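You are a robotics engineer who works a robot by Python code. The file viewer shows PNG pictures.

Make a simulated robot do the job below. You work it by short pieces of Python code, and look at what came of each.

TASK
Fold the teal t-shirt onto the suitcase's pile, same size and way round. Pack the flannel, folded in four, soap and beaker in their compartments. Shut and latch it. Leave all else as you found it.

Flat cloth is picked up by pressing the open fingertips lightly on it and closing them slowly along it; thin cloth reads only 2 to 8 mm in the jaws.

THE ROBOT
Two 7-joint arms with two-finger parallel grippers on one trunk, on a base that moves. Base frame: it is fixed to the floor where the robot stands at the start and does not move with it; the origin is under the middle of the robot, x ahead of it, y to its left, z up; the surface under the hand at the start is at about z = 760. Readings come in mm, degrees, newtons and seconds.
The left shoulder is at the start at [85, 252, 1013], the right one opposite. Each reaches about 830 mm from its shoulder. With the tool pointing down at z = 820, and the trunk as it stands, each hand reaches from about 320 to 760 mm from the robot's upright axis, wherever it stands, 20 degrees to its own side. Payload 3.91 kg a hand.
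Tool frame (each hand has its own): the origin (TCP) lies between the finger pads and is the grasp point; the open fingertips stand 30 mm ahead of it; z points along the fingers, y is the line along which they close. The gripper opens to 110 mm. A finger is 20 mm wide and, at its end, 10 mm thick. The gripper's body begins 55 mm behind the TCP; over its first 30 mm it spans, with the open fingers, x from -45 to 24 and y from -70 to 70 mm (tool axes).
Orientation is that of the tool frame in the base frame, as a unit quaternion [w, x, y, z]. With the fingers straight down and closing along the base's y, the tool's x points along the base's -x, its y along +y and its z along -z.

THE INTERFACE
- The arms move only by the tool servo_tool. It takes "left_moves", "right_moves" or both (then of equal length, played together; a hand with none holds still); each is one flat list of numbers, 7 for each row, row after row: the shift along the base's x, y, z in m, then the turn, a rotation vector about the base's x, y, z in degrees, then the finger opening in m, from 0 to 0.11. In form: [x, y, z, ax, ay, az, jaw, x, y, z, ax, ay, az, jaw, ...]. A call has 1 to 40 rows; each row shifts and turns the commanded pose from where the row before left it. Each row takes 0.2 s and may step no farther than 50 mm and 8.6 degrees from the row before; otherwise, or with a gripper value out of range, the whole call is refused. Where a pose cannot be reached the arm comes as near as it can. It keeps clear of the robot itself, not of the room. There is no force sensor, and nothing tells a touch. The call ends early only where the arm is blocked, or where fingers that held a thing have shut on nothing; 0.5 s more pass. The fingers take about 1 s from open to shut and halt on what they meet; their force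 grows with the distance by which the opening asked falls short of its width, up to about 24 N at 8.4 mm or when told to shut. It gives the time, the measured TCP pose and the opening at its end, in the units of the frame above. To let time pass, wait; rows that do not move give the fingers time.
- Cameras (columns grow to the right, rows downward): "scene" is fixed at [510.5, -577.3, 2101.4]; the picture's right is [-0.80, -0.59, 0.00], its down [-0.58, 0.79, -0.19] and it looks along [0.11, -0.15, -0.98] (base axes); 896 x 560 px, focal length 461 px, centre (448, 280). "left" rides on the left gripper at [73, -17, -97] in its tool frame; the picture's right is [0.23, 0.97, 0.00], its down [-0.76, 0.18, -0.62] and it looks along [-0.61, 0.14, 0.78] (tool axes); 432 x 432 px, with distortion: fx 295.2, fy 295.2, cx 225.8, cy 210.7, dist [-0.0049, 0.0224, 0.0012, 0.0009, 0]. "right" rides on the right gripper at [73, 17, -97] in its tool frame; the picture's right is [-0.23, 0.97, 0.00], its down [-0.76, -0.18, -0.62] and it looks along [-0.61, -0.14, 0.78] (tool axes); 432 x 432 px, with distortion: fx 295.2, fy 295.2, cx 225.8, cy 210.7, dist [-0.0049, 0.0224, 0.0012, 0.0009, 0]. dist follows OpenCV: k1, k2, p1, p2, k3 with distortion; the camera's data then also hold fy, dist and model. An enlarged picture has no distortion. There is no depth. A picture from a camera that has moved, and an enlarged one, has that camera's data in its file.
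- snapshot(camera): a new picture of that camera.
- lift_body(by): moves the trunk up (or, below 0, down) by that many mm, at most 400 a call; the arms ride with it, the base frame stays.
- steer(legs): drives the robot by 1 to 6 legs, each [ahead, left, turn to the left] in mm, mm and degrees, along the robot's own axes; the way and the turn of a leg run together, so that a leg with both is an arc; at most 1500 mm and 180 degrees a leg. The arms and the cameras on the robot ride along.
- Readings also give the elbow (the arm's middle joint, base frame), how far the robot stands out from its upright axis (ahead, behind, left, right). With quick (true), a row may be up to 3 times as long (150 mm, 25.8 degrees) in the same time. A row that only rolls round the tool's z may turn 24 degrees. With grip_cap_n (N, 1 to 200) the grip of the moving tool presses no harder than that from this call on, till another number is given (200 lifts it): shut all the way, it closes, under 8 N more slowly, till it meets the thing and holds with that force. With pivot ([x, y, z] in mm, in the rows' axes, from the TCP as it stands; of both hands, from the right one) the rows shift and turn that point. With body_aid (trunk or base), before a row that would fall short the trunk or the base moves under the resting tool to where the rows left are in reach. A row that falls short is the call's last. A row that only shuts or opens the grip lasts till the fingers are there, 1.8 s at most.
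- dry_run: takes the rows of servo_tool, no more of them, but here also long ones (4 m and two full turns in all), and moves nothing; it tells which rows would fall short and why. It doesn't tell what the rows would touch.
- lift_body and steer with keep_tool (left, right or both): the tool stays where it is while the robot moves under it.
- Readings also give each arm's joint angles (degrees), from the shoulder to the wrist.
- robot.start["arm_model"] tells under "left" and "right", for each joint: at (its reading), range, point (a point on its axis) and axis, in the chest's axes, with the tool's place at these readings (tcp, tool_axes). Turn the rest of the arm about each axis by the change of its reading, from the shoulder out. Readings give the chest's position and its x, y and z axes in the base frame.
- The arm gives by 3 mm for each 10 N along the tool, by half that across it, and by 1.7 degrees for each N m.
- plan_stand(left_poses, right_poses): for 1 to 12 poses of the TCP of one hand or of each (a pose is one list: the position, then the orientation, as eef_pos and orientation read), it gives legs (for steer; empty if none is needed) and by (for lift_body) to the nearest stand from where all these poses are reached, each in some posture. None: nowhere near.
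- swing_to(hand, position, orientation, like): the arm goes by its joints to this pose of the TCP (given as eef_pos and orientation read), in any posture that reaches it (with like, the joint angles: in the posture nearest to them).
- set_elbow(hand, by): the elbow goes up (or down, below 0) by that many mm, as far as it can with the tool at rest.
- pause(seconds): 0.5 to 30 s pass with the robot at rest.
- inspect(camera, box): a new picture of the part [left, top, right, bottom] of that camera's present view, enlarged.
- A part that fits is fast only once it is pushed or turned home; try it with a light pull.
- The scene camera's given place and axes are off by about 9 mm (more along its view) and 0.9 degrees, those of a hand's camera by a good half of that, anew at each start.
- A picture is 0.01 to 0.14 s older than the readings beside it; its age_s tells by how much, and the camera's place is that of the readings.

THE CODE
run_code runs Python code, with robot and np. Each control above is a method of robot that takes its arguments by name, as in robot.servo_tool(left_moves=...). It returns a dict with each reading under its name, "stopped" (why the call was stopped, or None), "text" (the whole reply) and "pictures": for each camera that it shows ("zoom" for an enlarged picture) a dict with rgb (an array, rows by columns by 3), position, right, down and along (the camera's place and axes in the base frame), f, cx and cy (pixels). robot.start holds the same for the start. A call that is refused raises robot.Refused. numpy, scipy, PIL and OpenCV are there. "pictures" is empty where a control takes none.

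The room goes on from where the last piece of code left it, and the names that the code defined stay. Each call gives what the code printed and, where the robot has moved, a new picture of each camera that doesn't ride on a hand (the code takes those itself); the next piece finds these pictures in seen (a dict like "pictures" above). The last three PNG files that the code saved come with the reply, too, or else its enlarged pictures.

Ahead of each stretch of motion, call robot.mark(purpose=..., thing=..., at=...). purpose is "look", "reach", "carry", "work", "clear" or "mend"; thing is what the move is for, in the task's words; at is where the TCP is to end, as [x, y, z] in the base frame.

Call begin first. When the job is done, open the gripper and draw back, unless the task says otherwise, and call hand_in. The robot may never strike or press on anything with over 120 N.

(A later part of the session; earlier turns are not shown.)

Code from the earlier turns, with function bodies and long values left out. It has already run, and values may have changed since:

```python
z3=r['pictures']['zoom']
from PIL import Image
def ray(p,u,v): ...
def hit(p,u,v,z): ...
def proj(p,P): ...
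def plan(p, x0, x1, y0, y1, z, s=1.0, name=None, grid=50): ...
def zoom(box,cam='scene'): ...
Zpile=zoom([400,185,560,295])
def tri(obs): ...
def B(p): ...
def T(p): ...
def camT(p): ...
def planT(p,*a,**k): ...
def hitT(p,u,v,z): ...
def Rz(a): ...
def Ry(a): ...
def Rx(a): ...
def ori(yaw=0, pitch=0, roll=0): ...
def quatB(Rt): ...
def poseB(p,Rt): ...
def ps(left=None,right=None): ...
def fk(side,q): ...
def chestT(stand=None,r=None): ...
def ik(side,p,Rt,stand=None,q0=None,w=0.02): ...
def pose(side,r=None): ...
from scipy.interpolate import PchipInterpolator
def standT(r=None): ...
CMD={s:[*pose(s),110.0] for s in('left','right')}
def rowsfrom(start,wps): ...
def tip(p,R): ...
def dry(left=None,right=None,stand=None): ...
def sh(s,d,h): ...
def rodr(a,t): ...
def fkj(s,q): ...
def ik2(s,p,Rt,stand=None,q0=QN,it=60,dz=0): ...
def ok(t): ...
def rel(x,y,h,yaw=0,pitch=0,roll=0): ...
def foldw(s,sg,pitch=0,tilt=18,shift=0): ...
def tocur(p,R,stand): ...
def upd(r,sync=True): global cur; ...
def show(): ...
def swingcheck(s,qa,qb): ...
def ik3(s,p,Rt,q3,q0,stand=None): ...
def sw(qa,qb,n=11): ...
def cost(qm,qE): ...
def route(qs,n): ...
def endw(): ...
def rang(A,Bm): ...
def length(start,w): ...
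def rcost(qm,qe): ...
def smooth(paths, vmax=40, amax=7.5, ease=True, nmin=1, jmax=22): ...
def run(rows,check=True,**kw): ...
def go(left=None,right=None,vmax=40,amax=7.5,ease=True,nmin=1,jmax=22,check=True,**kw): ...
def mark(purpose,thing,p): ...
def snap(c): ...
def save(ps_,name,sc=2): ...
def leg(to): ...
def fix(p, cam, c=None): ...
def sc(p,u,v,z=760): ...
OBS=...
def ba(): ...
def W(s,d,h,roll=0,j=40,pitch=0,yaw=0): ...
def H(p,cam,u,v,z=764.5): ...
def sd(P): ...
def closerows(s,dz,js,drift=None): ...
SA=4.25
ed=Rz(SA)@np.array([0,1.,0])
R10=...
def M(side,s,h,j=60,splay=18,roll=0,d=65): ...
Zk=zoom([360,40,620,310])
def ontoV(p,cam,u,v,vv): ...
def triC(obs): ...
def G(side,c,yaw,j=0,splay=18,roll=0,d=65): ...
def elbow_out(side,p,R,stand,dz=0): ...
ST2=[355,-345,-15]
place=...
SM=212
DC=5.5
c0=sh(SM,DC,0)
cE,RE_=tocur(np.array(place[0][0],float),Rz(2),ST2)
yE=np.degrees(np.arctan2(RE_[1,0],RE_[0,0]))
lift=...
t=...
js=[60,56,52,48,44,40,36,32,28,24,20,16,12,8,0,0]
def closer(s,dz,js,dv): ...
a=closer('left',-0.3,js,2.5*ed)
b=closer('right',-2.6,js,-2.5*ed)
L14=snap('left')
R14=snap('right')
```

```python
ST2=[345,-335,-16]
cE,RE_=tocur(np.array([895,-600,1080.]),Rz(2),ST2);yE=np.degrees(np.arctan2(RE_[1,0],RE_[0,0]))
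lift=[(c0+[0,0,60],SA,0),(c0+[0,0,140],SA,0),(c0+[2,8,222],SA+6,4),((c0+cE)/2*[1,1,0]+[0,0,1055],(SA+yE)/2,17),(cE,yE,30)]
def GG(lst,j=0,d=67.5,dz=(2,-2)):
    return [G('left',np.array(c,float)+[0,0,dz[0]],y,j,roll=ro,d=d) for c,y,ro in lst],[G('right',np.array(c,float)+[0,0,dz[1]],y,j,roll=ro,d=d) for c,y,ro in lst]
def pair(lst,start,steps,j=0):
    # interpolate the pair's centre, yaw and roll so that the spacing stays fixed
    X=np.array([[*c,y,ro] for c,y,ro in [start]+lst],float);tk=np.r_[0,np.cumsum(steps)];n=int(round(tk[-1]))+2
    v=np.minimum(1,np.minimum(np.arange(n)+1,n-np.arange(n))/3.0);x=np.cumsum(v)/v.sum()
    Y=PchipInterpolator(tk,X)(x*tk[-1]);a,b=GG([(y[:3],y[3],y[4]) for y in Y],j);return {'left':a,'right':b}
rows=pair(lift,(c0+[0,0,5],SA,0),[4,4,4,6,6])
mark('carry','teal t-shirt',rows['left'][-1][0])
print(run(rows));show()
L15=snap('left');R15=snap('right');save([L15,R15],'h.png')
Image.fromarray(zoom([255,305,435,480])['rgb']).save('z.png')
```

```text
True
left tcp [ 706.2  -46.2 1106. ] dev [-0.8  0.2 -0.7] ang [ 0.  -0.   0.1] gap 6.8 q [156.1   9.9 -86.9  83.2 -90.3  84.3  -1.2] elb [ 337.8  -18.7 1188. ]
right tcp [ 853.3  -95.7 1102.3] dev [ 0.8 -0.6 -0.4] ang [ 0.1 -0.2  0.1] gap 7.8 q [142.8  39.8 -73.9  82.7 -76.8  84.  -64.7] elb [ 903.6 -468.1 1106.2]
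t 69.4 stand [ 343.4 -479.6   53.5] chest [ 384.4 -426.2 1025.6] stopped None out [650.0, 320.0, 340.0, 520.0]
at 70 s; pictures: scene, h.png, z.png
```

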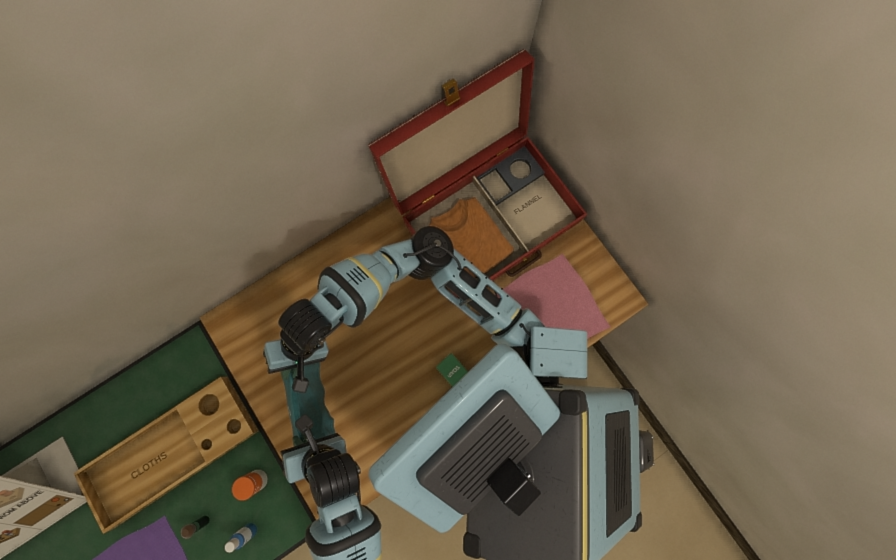

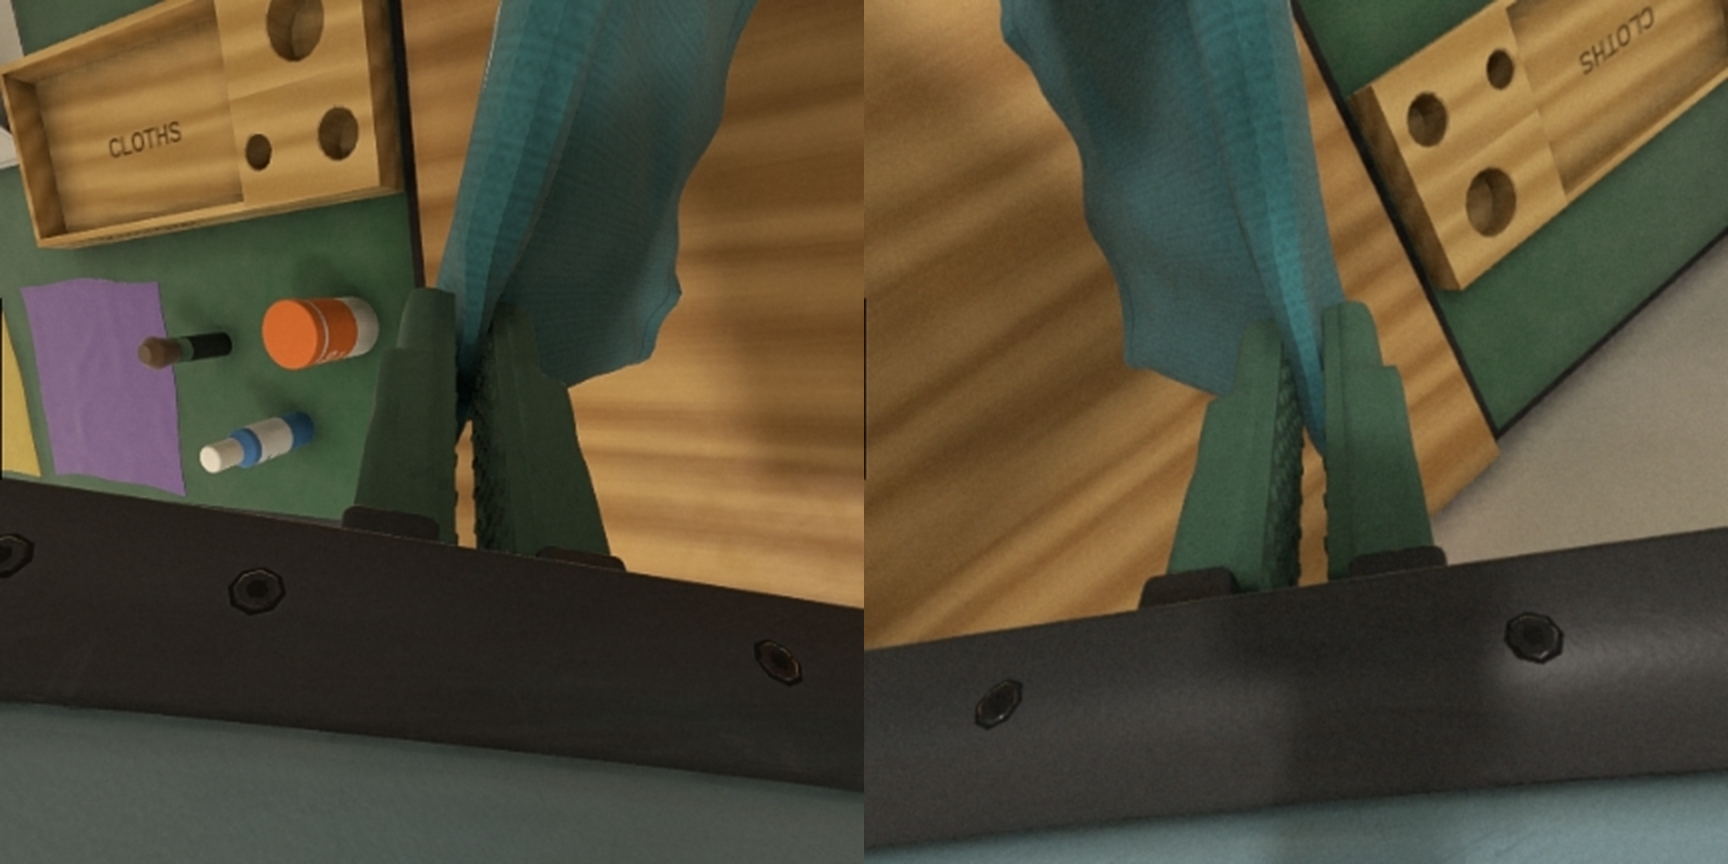

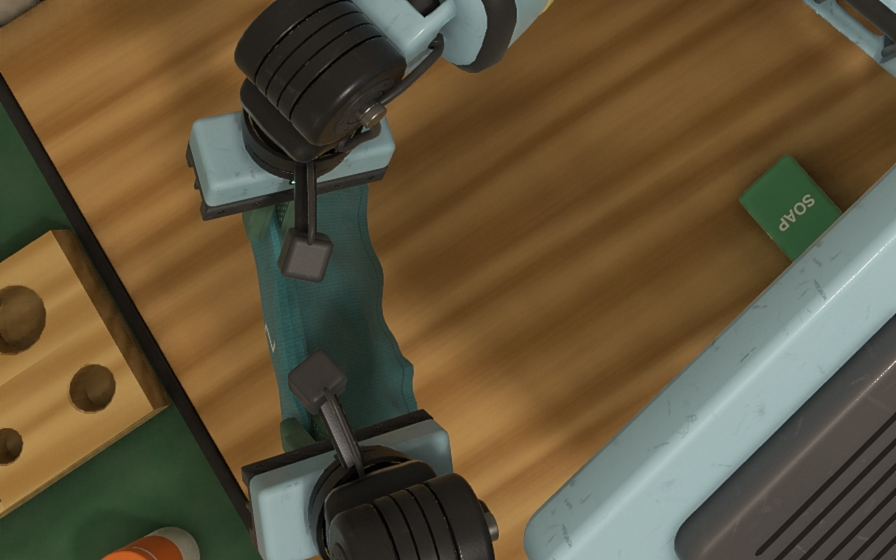

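```python
print(leg(ST2))
mark('carry','teal t-shirt',G('left',[895,-600,1082],2,roll=30)[0])
r=robot.steer(legs=[leg(ST2)]);upd(r);show()
L16=snap('left');R16=snap('right');save([L16,R16],'h.png')
Zz=zoom([380,110,600,330]);Image.fromarray(Zz['rgb']).save('z.png')
```

```text
[51.02455525381492, 145.1192571811917, -69.5]
left tcp [ 878.9 -529.  1105.8] dev [0. 0. 0.] ang [0. 0. 0.] gap 6.5 q [156.1   9.9 -86.9  83.2 -90.4  84.3  -1.1] elb [ 779.2 -172.9 1188.1]
right tcp [ 882.9 -684.2 1102. ] dev [0. 0. 0.] ang [0. 0. 0.] gap 7.5 q [142.8  39.8 -73.9  82.8 -76.9  83.9 -64.7] elb [ 550.2 -859.8 1105.9]
t 73.5 stand [ 346.6 -338.2  -16.5] chest [ 411.8 -357.  1025.7] stopped None out [650.0, 320.0, 340.0, 520.0]
at 74 s; pictures: scene, h.png, z.png
```

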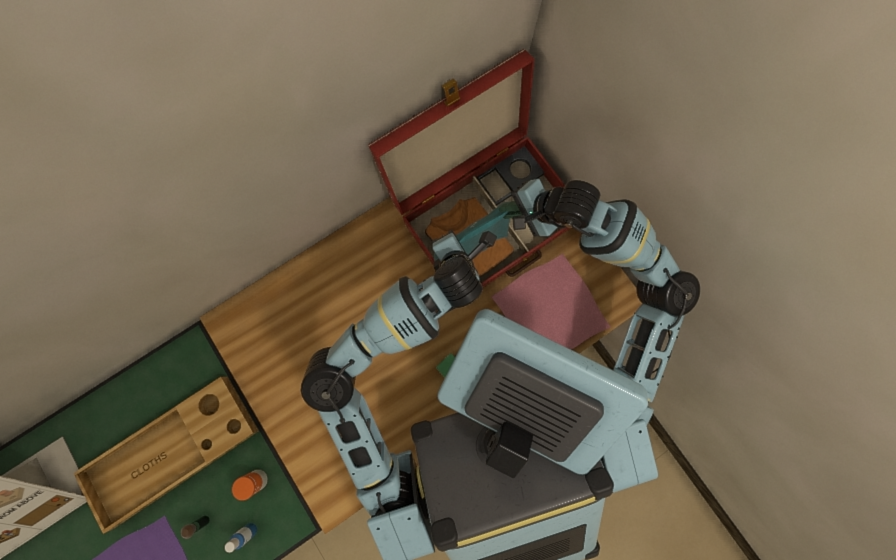

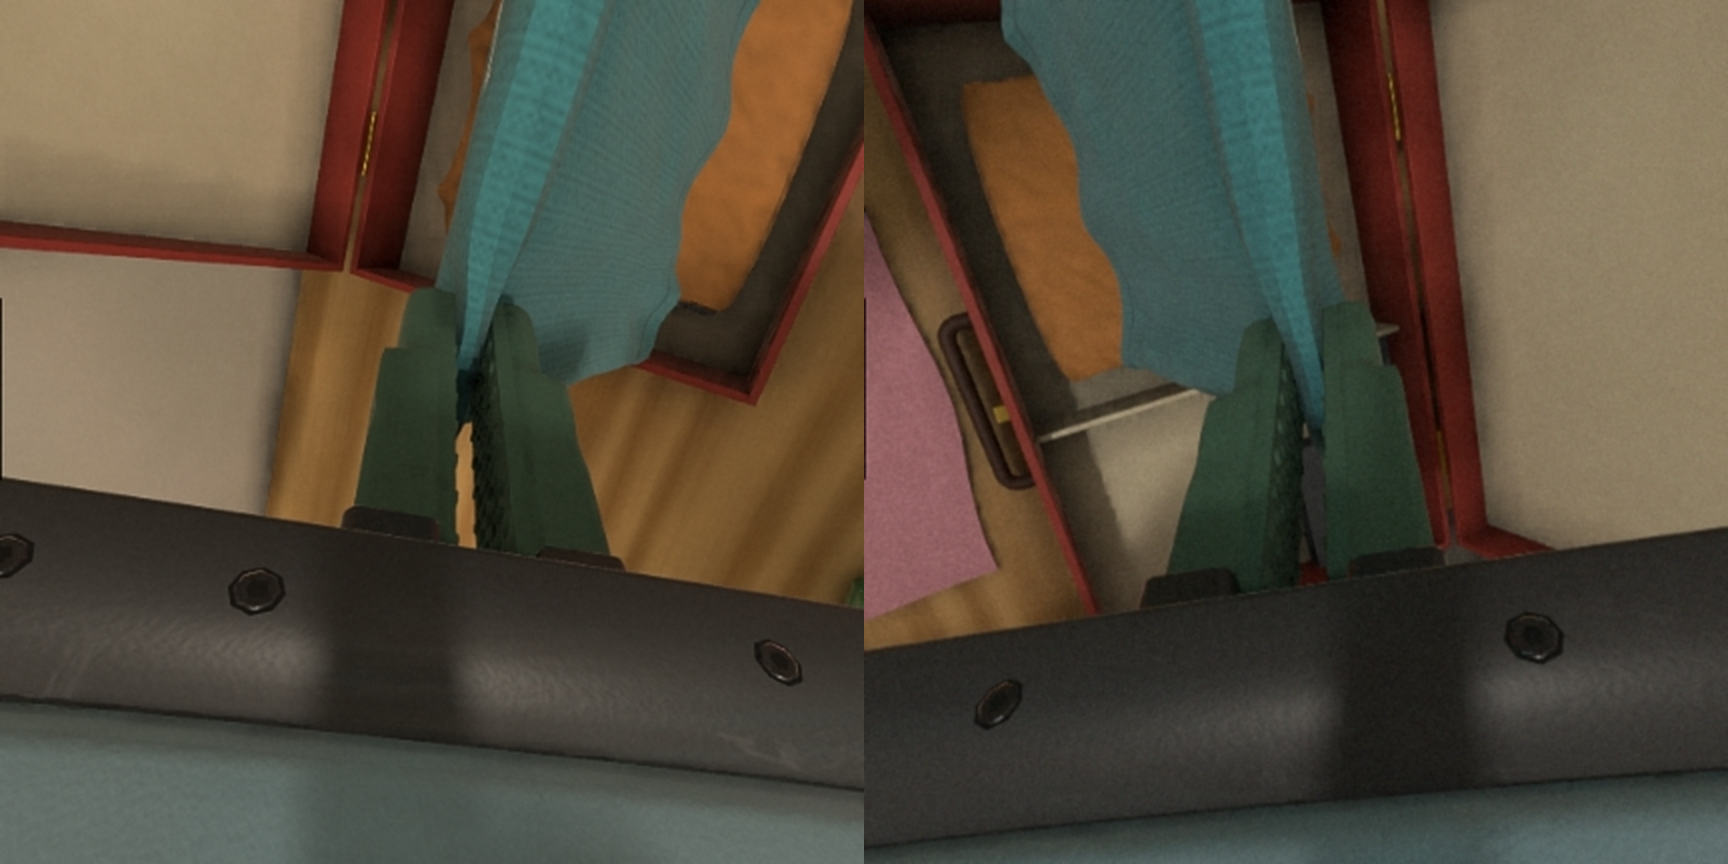

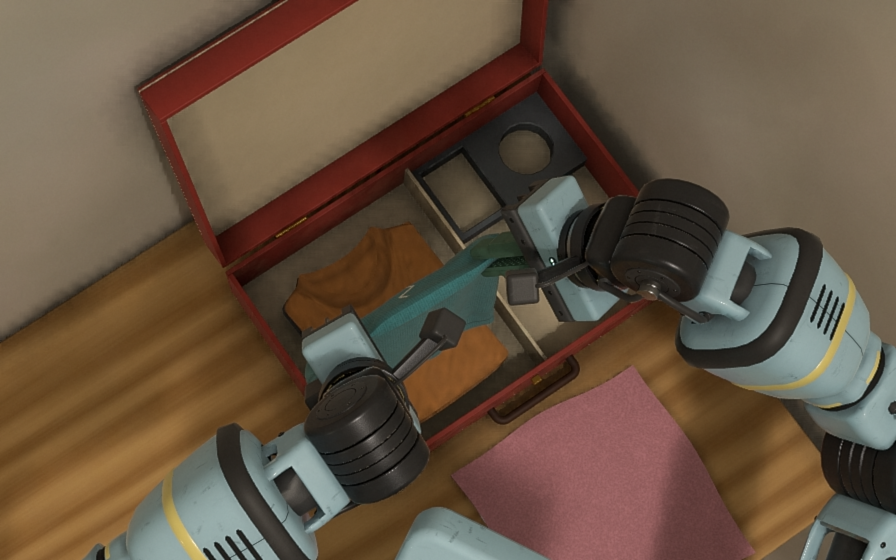

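```python
OBS.update({
 'pNL':(None,[(Zpile,'scene',373,494),(L16,'left',364,153.5),(R16,'right',49.5,44)]),
 'pNR':(None,[(Zpile,'scene',619,328),(R16,'right',105,189.5)]),
 'pCL':(None,[(Zpile,'scene',202,169),(L16,'left',219,95)]),
 'pCR':(None,[(Zpile,'scene',342,72),(L16,'left',235,16)]),
 'peg':(None,[(Zpile,'scene',677,377),(R16,'right',69.5,206.5)]),
 'div':(None,[(Zpile,'scene',694,339),(R16,'right',88,220)]),
 'cFL':(None,[(Zk,'scene',385,541),(L16,'left',377.5,202.5)]),
 'cBL':(None,[(Zpile,'scene',56,163),(L16,'left',176,137.5),(R10,'right',36,263)]),
 'flFR':(2,[(z3,'scene',514,71),(R16,'right',67,284.5)]),
})
PT=ba()
for k in list(PT)[10:]:print(k,PT[k])
print('hem notch',triC([(L16,'left',340,147),(R16,'right',70,17)]))
print('hem R corner',triC([(Zz,'scene',494,320),(R16,'right',130,181)]))
```

```text
rms 0.64 max 3.2 tz 764.6 gap [ 1.3 -0.5]
scene [0.66, 2.19, 10.13, -0.46, 0.27, -0.18]
left [-2.46, 0.44, 2.85, -0.21, -0.26, 0.02]
right [0.62, -2.69, 2.18, 0.03, 0.19, 0.13]
flanNL [ 520.7 -576.7  766.8]
flanFL [ 770.7 -588.5  767. ]
beak [ 580.1 -506.7  843.1]
pNL [ 842.6 -545.6  800.6]
pNR [ 847.9 -717.5  789.7]
pCL [1054.3 -568.3  802.2]
pCR [1061.5 -670.3  793.8]
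peg [ 803.6 -721.5  815.6]
div [ 817.2 -745.4  805.3]
cFL [ 804.5 -498.8  830.1]
cBL [1092.1 -496.6  835.3]
flFR [ 759.9 -836.5  766.6]
hem notch (array([ 863.6, -550.7,  896.3]), [1.4, 1.4])
hem R corner (array([ 870.4, -694.3,  911.3]), [0.1, 0.1])
at 74 s; pictures: none, as the robot has not moved
```

```python
PY=3.3
def pc(u,z): return np.array([u,-631.5+(u-845)*np.tan(np.radians(PY)),z])
pL,RL=CMD['left'][:2];pR,RR=CMD['right'][:2]
tL=pL+30*RL[:,2];tR=pR+30*RR[:,2];cN=(tL+tR)/2;yN=np.degrees(np.arctan2(-(tL-tR)[0],(tL-tR)[1]));print(cN,yN,np.linalg.norm(tL-tR))
A=[(pc(990,1078),PY,37),(pc(1060,1062),PY,42),(pc(1066,1015),PY,42)]
Bq=[(pc(1056,986),PY,41),(pc(960,900),PY,27),(pc(885,836),PY,15),(pc(854,814),PY,10)]
a,b=GG(A+Bq);t=dry(a,b);print(t)
print([np.round(elbow_out('right',p,R,None)[0]).tolist() for p,R,j in b])
if ok(t):
    rows=pair(A,(cN,yN,30),[4,4,3])
    mark('carry','teal t-shirt',rows['left'][-1][0])
    print(run(rows));show()
    L17=snap('left');R17=snap('right');save([L17,R17],'h.png')
    Zz=zoom([380,110,600,330]);Image.fromarray(Zz['rgb']).save('z.png')
```

```text
[ 895.2 -606.2 1079.2] 1.443888408375509 136.8866221381339
every row is in reach
[[588.0, -812.0, 1134.0], [636.0, -754.0, 1119.0], [635.0, -769.0, 1095.0], [626.0, -789.0, 1081.0], [579.0, -850.0, 1051.0], [550.0, -875.0, 1026.0], [540.0, -883.0, 1016.0]]
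True
left tcp [1042.1 -543.4 1039. ] dev [-0.4 -0.2  0.8] ang [-0.3 -0.1  0.2] gap 6.5 q [ 145.3    4.8  -95.5   60.8 -106.2   68.1  -15.8] elb [ 800.  -209.8 1126.9]
right tcp [1051.2 -695.9 1034.3] dev [-0.1  0.6  0.1] ang [-0.1  0.1 -0.3] gap 7.5 q [133.6  18.4 -72.8  42.4 -82.9  67.5 -93.2] elb [ 641.3 -767.6 1072. ]
t 77.4 stand [ 346.5 -338.1  -16.5] chest [ 411.6 -356.6 1025.8] stopped None out [810.0, 320.0, 320.0, 400.0]
at 78 s; pictures: scene, h.png, z.png
```

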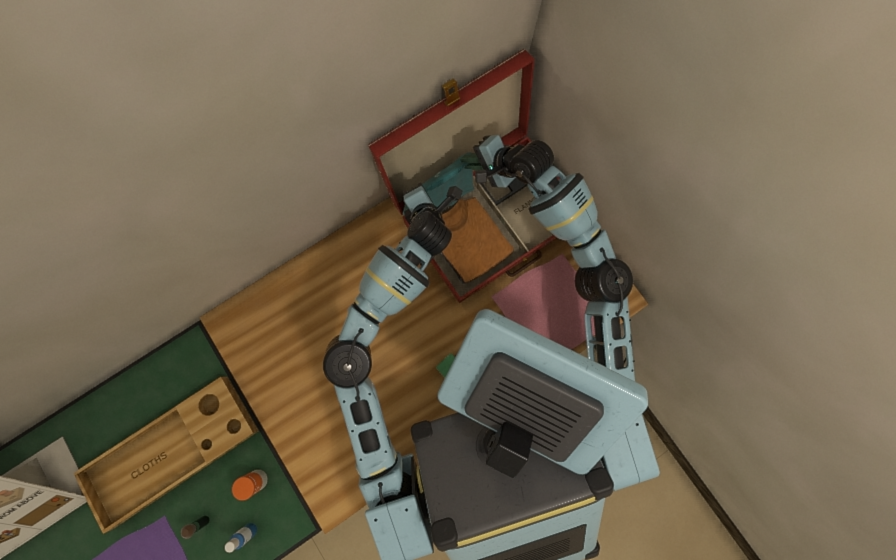

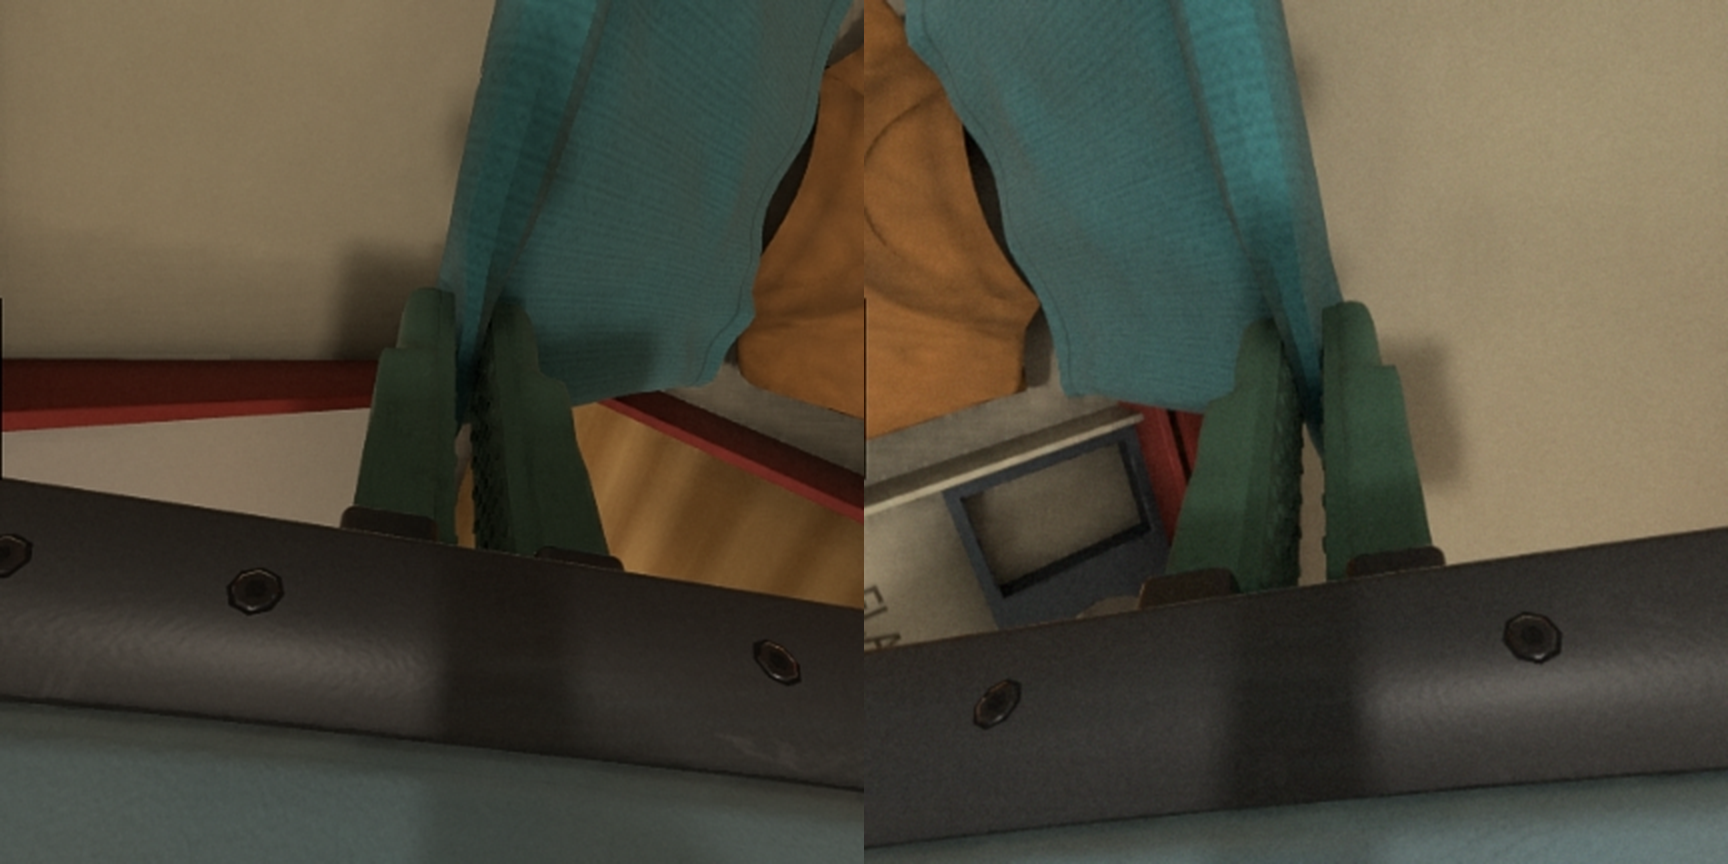

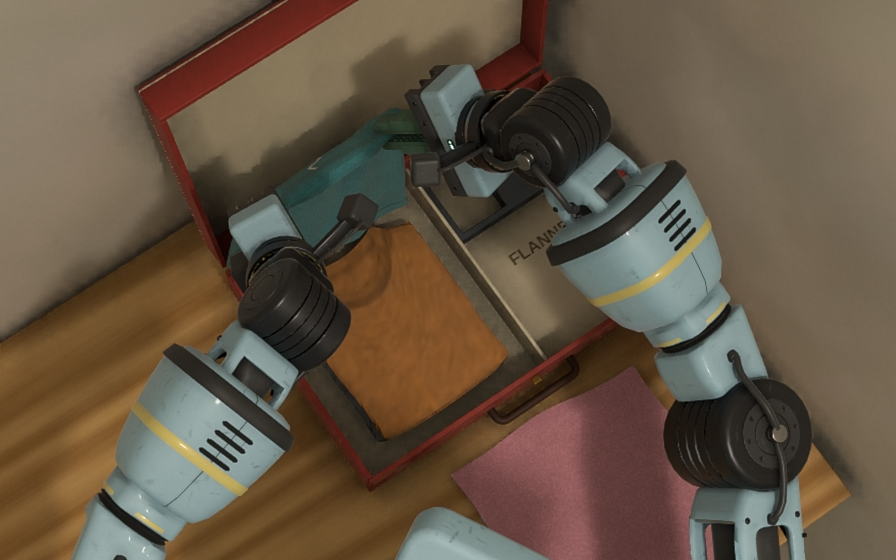

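```python
show()
print('hem notch',triC([(L17,'left',377,152),(R17,'right',22,19)]))
print('hem R corner',triC([(Zz,'scene',405,207),(R17,'right',101,197)]))
print('hem L corner',H(L17,'left',358,190,835),'hem mid',H(L17,'left',385,100,835),H(R17,'right',68,100,835))
print('pile sh R',H(R17,'right',78,194,797),'collar R',H(R17,'right',87,151,797),'pile sh L',H(L17,'left',371,185,797))
```

```text
left tcp [1042.1 -543.4 1039. ] dev [-0.4 -0.2  0.8] ang [-0.3 -0.1  0.2] gap 6.5 q [ 145.3    4.8  -95.5   60.8 -106.2   68.1  -15.8] elb [ 800.  -209.8 1126.9]
right tcp [1051.2 -695.9 1034.3] dev [-0.1  0.6  0.1] ang [-0.1  0.1 -0.3] gap 7.5 q [133.6  18.4 -72.8  42.4 -82.9  67.5 -93.2] elb [ 641.3 -767.6 1072. ]
t 77.4 stand [ 346.5 -338.1  -16.5] chest [ 411.6 -356.6 1025.8] stopped None out [810.0, 320.0, 320.0, 400.0]
hem notch (array([1032.3, -570.8,  854.4]), [0.1, 0.1])
hem R corner (array([1061.4, -721.4,  783.1]), [1.2, 1.2])
hem L corner [1036.5 -531.9  835. ] hem mid [1048.  -612.7  835. ] [1048.4 -624.4  835. ]
pile sh R [1037.1 -710.   797. ] collar R [1058.4 -670.1  797. ] pile sh L [1033.7 -535.1  797. ]
at 78 s; pictures: none, as the robot has not moved
```

```python
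rows=pair(Bq,(pc(1066,1015),PY,42),[2.5,7,6,3.5])
mark('carry','teal t-shirt',rows['left'][-1][0])
print(run(rows));show()
L18=snap('left');R18=snap('right');save([L18,R18],'h.png')
Zz=zoom([385,125,600,315]);plan(fix(Zz,'scene'),770,1150,-800,-450,812,2.2,'case.png',50);
```

```text
True
left tcp [ 847.  -554.   850.8] dev [2.3 0.6 6.7] ang [-0.5 -0.6  0.1] gap 7.3 q [131.2   9.5 -95.3  91.6 -98.4  69.7  12.9] elb [ 823.3 -188.9 1048.2]
right tcp [ 854.7 -707.1  845.5] dev [1.2 0.8 5.4] ang [ 0.1 -0.8 -0.2] gap 8.6 q [120.9  45.6 -82.7  89.6 -80.4  77.4 -68.3] elb [ 538.6 -883.3 1000. ]
t 82.5 stand [ 346.5 -338.1  -16.5] chest [ 411.3 -355.9 1025.9] stopped None out [650.0, 320.0, 340.0, 540.0]
at 82 s; pictures: scene, h.png, case.png
```

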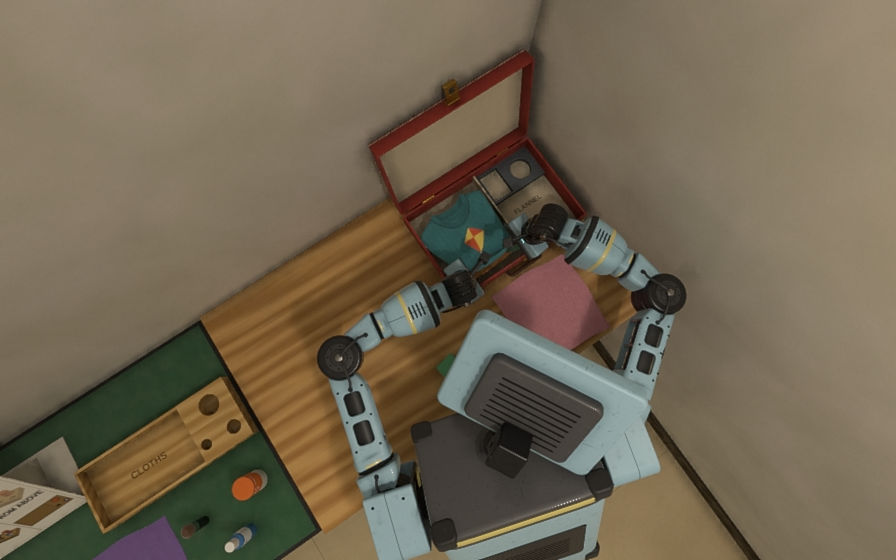

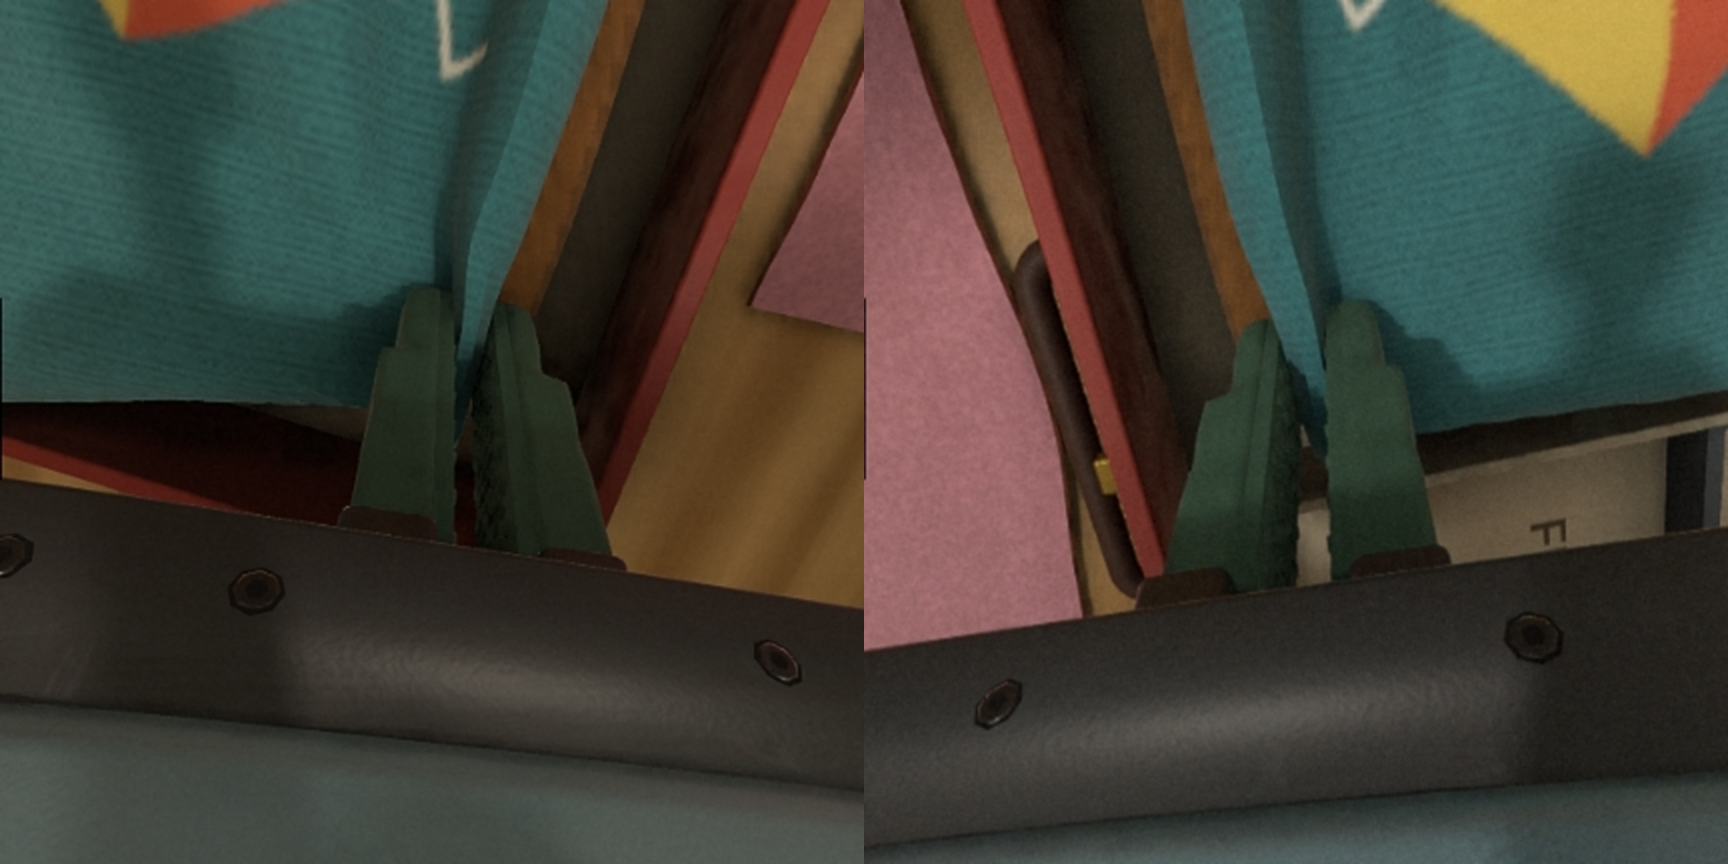

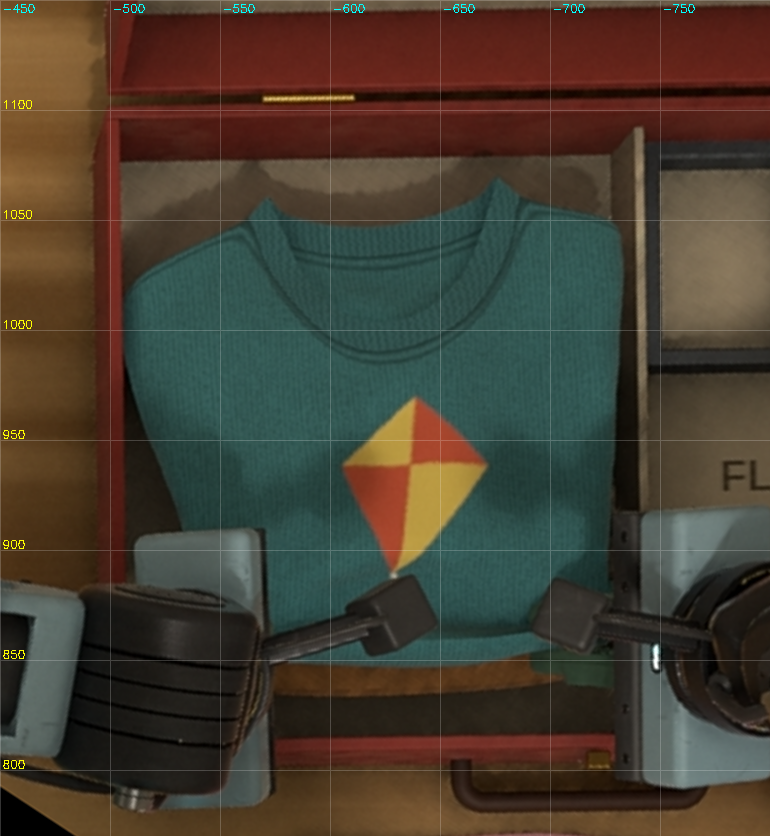

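```python
L=[];Rr_=[]
for u,z,ro,j in((851,822,10,0),(849,824,10,0),(848,827,9,14),(848,832,7,26),(848,850,4,28),(850,880,0,28),(856,905,0,28)):
    a,b=GG([(pc(u,z),PY,ro)],j);L+=a;Rr_+=b
print([np.round(elbow_out('right',p,R,None)[0]).tolist() for p,R,j in Rr_[-2:]])
mark('clear','teal t-shirt',L[-1][0])
print(run({'left':L,'right':Rr_}));show()
L19=snap('left');R19=snap('right');save([L19,R19],'h.png')
Zz=zoom([385,125,600,315]);plan(fix(Zz,'scene'),770,1150,-800,-450,818,2.2,'case.png',50);
```

```text
[[566.0, -859.0, 1053.0], [572.0, -852.0, 1066.0]]
True
left tcp [ 851.1 -554.2  935.6] dev [-0.5 -0.   0.1] ang [ 0.1  0.2 -0.1] gap 29.1 q [135.6   8.9 -86.9  81.7 -81.   78.3   3.2] elb [ 818.8 -190.7 1077.8]
right tcp [ 859.7 -707.2  931.3] dev [-0.7  0.3 -0.2] ang [ 0.1 -0.1 -0.3] gap 26.5 q [131.   37.6 -82.8  76.2 -70.8  95.2 -67.9] elb [ 573.8 -854.3 1048.2]
t 84.3 stand [ 346.4 -338.1  -16.5] chest [ 411.6 -356.6 1026.6] stopped None out [670.0, 320.0, 340.0, 500.0]
at 84 s; pictures: scene, h.png, case.png
```

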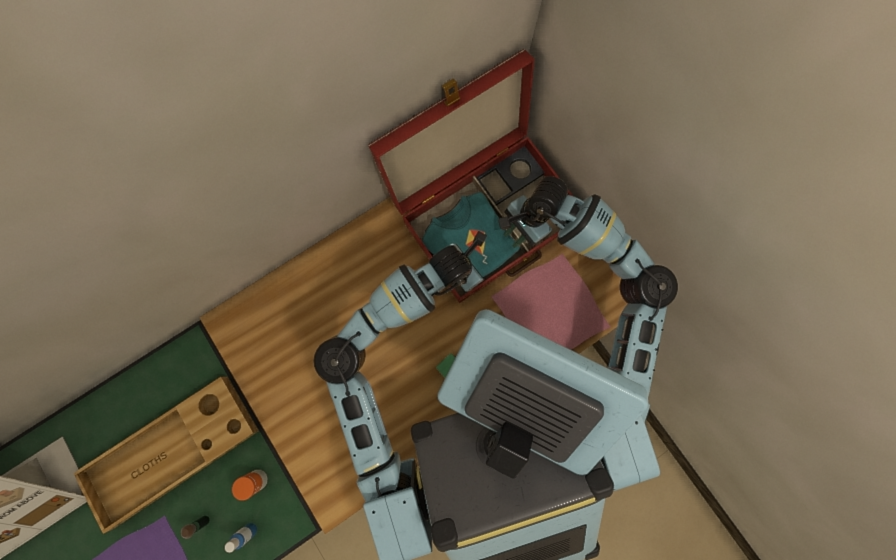

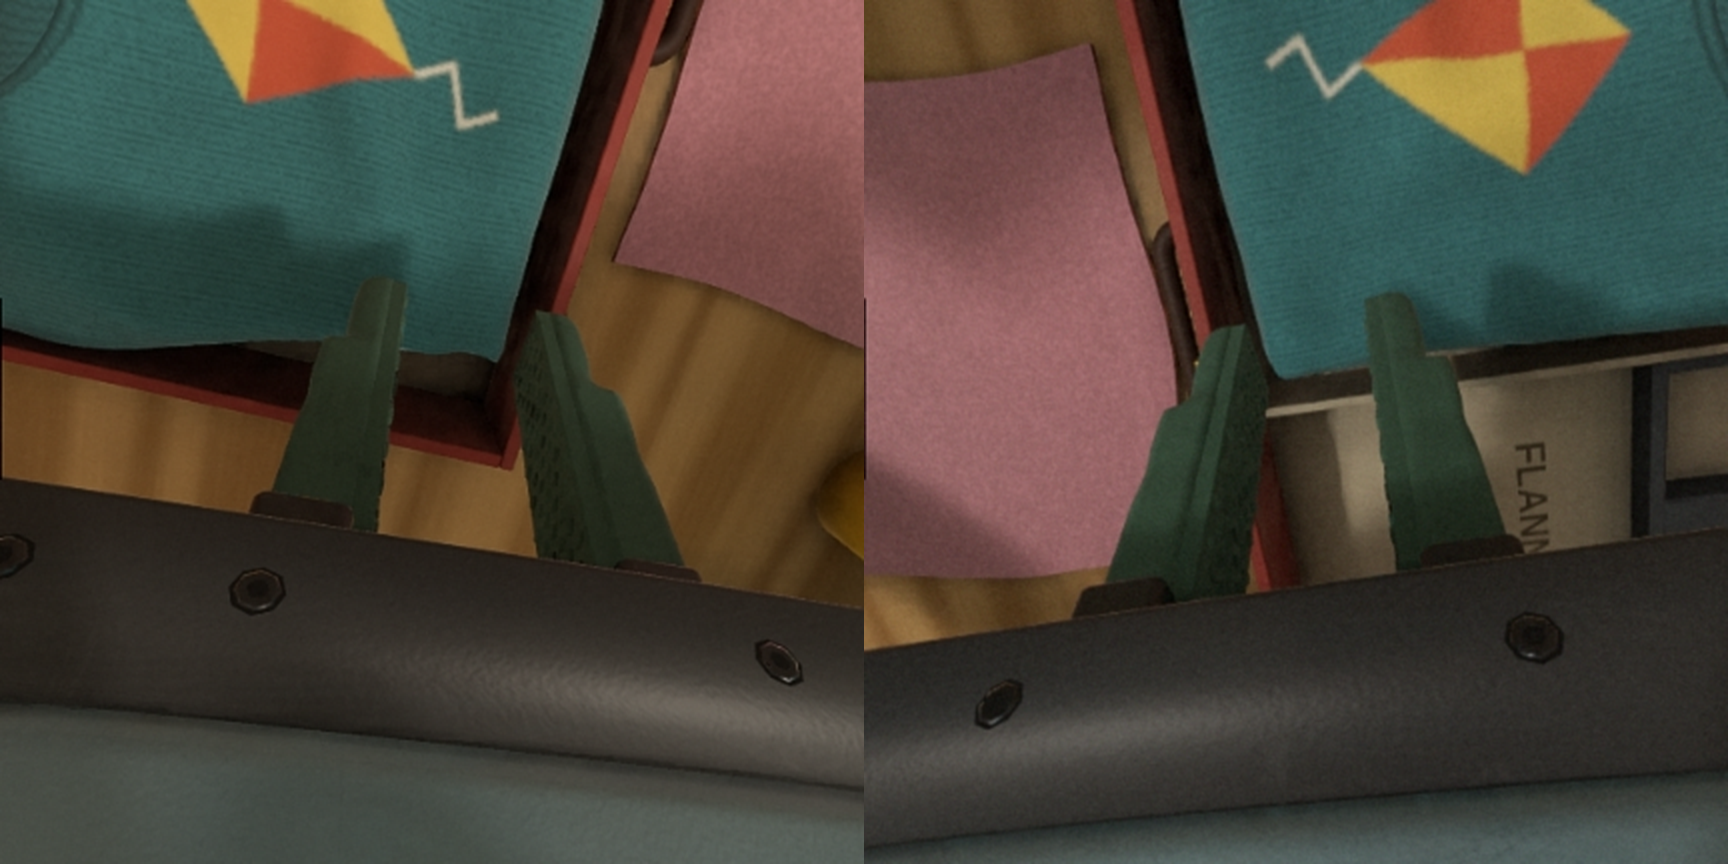

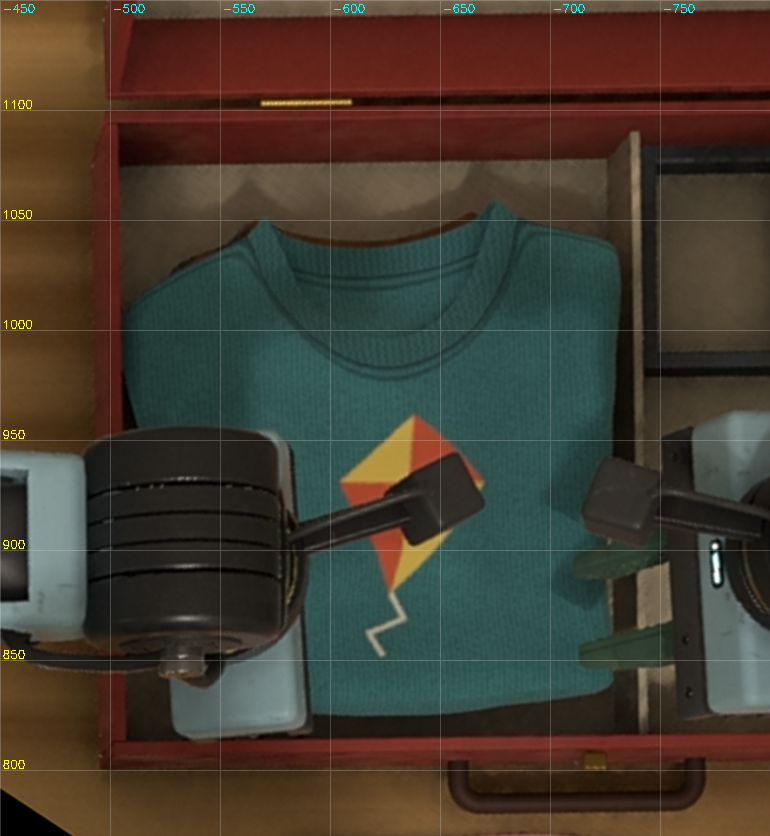

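```python
def scp(Z,u,v,z): return (Z,'scene',*proj(fix(Z,'scene'),[u,v,z]))
print('kite tail',triC([scp(Zz,852,-624,818),(L19,'left',249,58),(R19,'right',202,33)]))
print('kite bottom',triC([scp(Zz,881,-628,818),(L19,'left',207,37.5),(R19,'right',249.5,32.5)]))
print('kite left',triC([scp(Zz,931,-604.5,818),(L19,'left',124,51.5)]))
print('kite right',triC([scp(Zz,930,-670,818),(R19,'right',331.5,87.5)]))
print('kite top',triC([scp(Zz,961.5,-638.5,818),(R19,'right',383.5,17.5)]))
for u,v in((5,165),(50,174),(100,172),(165,168),(230,178),(248,181)):print('L edge',H(L19,'left',u,v,820))
for u,v in((207,188),(250,185),(290,177),(350,171),(428,166)):print('R edge',H(R19,'right',u,v,820))
a=plan(fix(L19,'left'),790,1080,-760,-470,822,2.2,None,50);b=plan(fix(R19,'right'),790,1080,-760,-470,822,2.2,None,50)
Image.fromarray(np.hstack([a,b])).save('h.png')
Image.fromarray(zoom([405,175,525,275])['rgb']).save('z.png')
```

```text
kite tail (array([ 850.6, -622.2,  826.8]), [0.2, 1.9, 1.7])
kite bottom (array([ 880.6, -626.8,  822.4]), [0.4, 1.6, 1.9])
kite left (array([ 929.7, -603.3,  823.8]), [0.1, 0.1])
kite right (array([ 929.8, -668.2,  827.4]), [1.7, 1.7])
kite top (array([ 958.7, -635.3,  835.5]), [1.2, 1.2])
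L edge [1002.4 -504.6  820. ]
L edge [ 971.2 -505.7  820. ]
L edge [ 935.6 -516.5  820. ]
L edge [ 888.4 -532.1  820. ]
L edge [ 837.2 -537.1  820. ]
L edge [ 822.4 -538.3  820. ]
R edge [ 835.  -726.9  820. ]
R edge [ 869.  -729.4  820. ]
R edge [ 900.1 -727.5  820. ]
R edge [ 944.5 -729.4  820. ]
R edge [ 999.2 -733.8  820. ]
at 84 s; pictures: h.png, z.png
```

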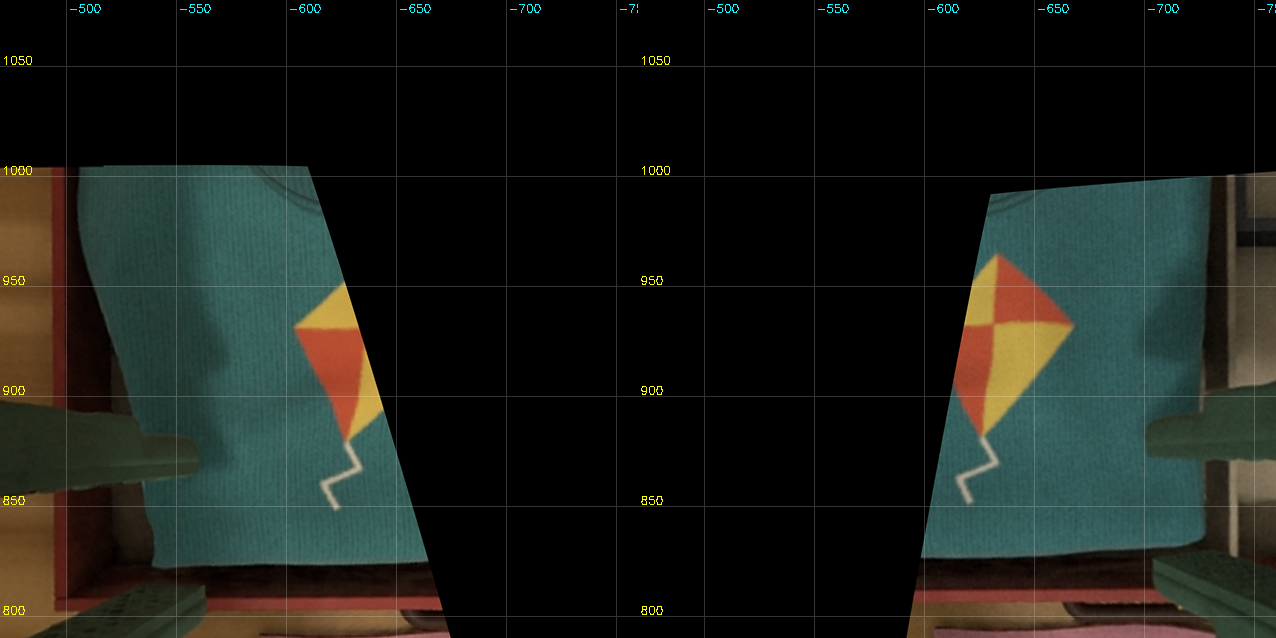

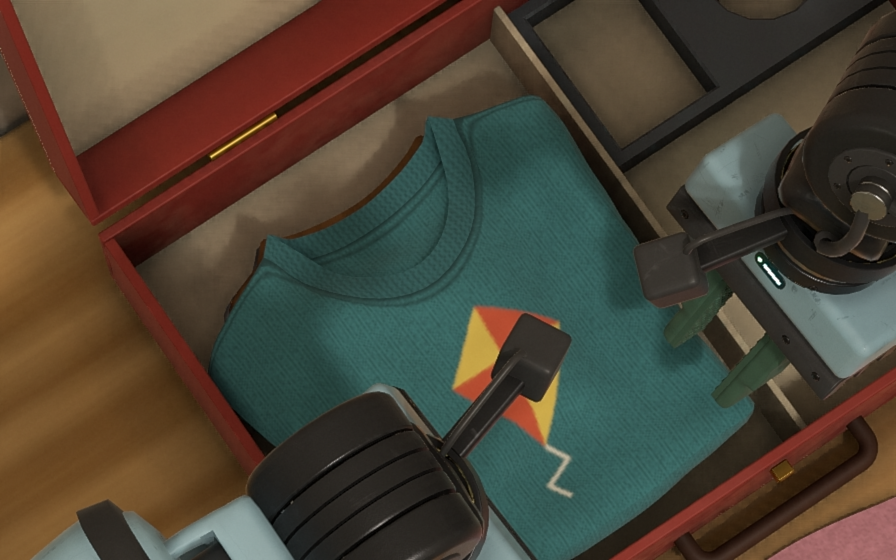

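```python
def P_(u,v,z,yaw=0,pitch=0,roll=0,j=40):
    R=ori(yaw,pitch,roll);return (tip([u,v,z],R),R,j)
wl=[P_(830,-490,925,75,-10,0,34),P_(790,-400,930,40,0,0,40),P_(770,-370,930,10,0,0,40)]
wr=[P_(880,-680,915,-62,-4,0,32),P_(945,-590,895,-20,10,0,36),P_(978,-552,850,3,15,0,36)]
tuck=[P_(978,-552,815,3,15,0,0),P_(955,-590,890,3,15,-8,0),P_(915,-640,915,3,15,-15,0),P_(905,-655,860,3,15,-20,0),P_(980,-545,832,3,15,-25,0)]
rows=smooth({'left':wl,'right':wr},vmax=35)
t=dry(rows['left']+[wl[-1]]*5,rows['right']+tuck);print(t)
print([np.round(elbow_out('right',p,R,None)[0]).tolist() for p,R,j in wr+tuck])
if ok(t):
    mark('mend','teal t-shirt',wr[-1][0])
    print(run(rows));show()
    L20=snap('left');R20=snap('right');save([L20,R20],'h.png')
    Image.fromarray(zoom([395,175,515,295])['rgb']).save('z.png')
```

```text
every row is in reach
[[609.0, -812.0, 1078.0], [655.0, -744.0, 1066.0], [666.0, -726.0, 1040.0], [666.0, -728.0, 1022.0], [654.0, -748.0, 1060.0], [628.0, -790.0, 1071.0], [625.0, -800.0, 1039.0], [685.0, -660.0, 1020.0]]
True
left tcp [ 769.6 -369.3  960.1] dev [-0.4  0.7  0.1] ang [ 0.  -0.1  0.1] gap 40.0 q [137.1  29.2 -78.8 115.6 -72.9 100.6 -64.5] elb [ 821.5  -72.4 1085. ]
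right tcp [ 969.1 -551.4  878.1] dev [-1.1  1.  -0.9] ang [-0.  -0.2  0. ] gap 34.1 q [ 129.    10.7  -88.4   66.8  -96.4   81.7 -142.8] elb [ 665.1 -727.4 1040.2]
t 87.7 stand [ 346.5 -338.1  -16.5] chest [ 411.6 -356.5 1027.1] stopped None out [690.0, 320.0, 450.0, 350.0]
at 88 s; pictures: scene, h.png, z.png
```

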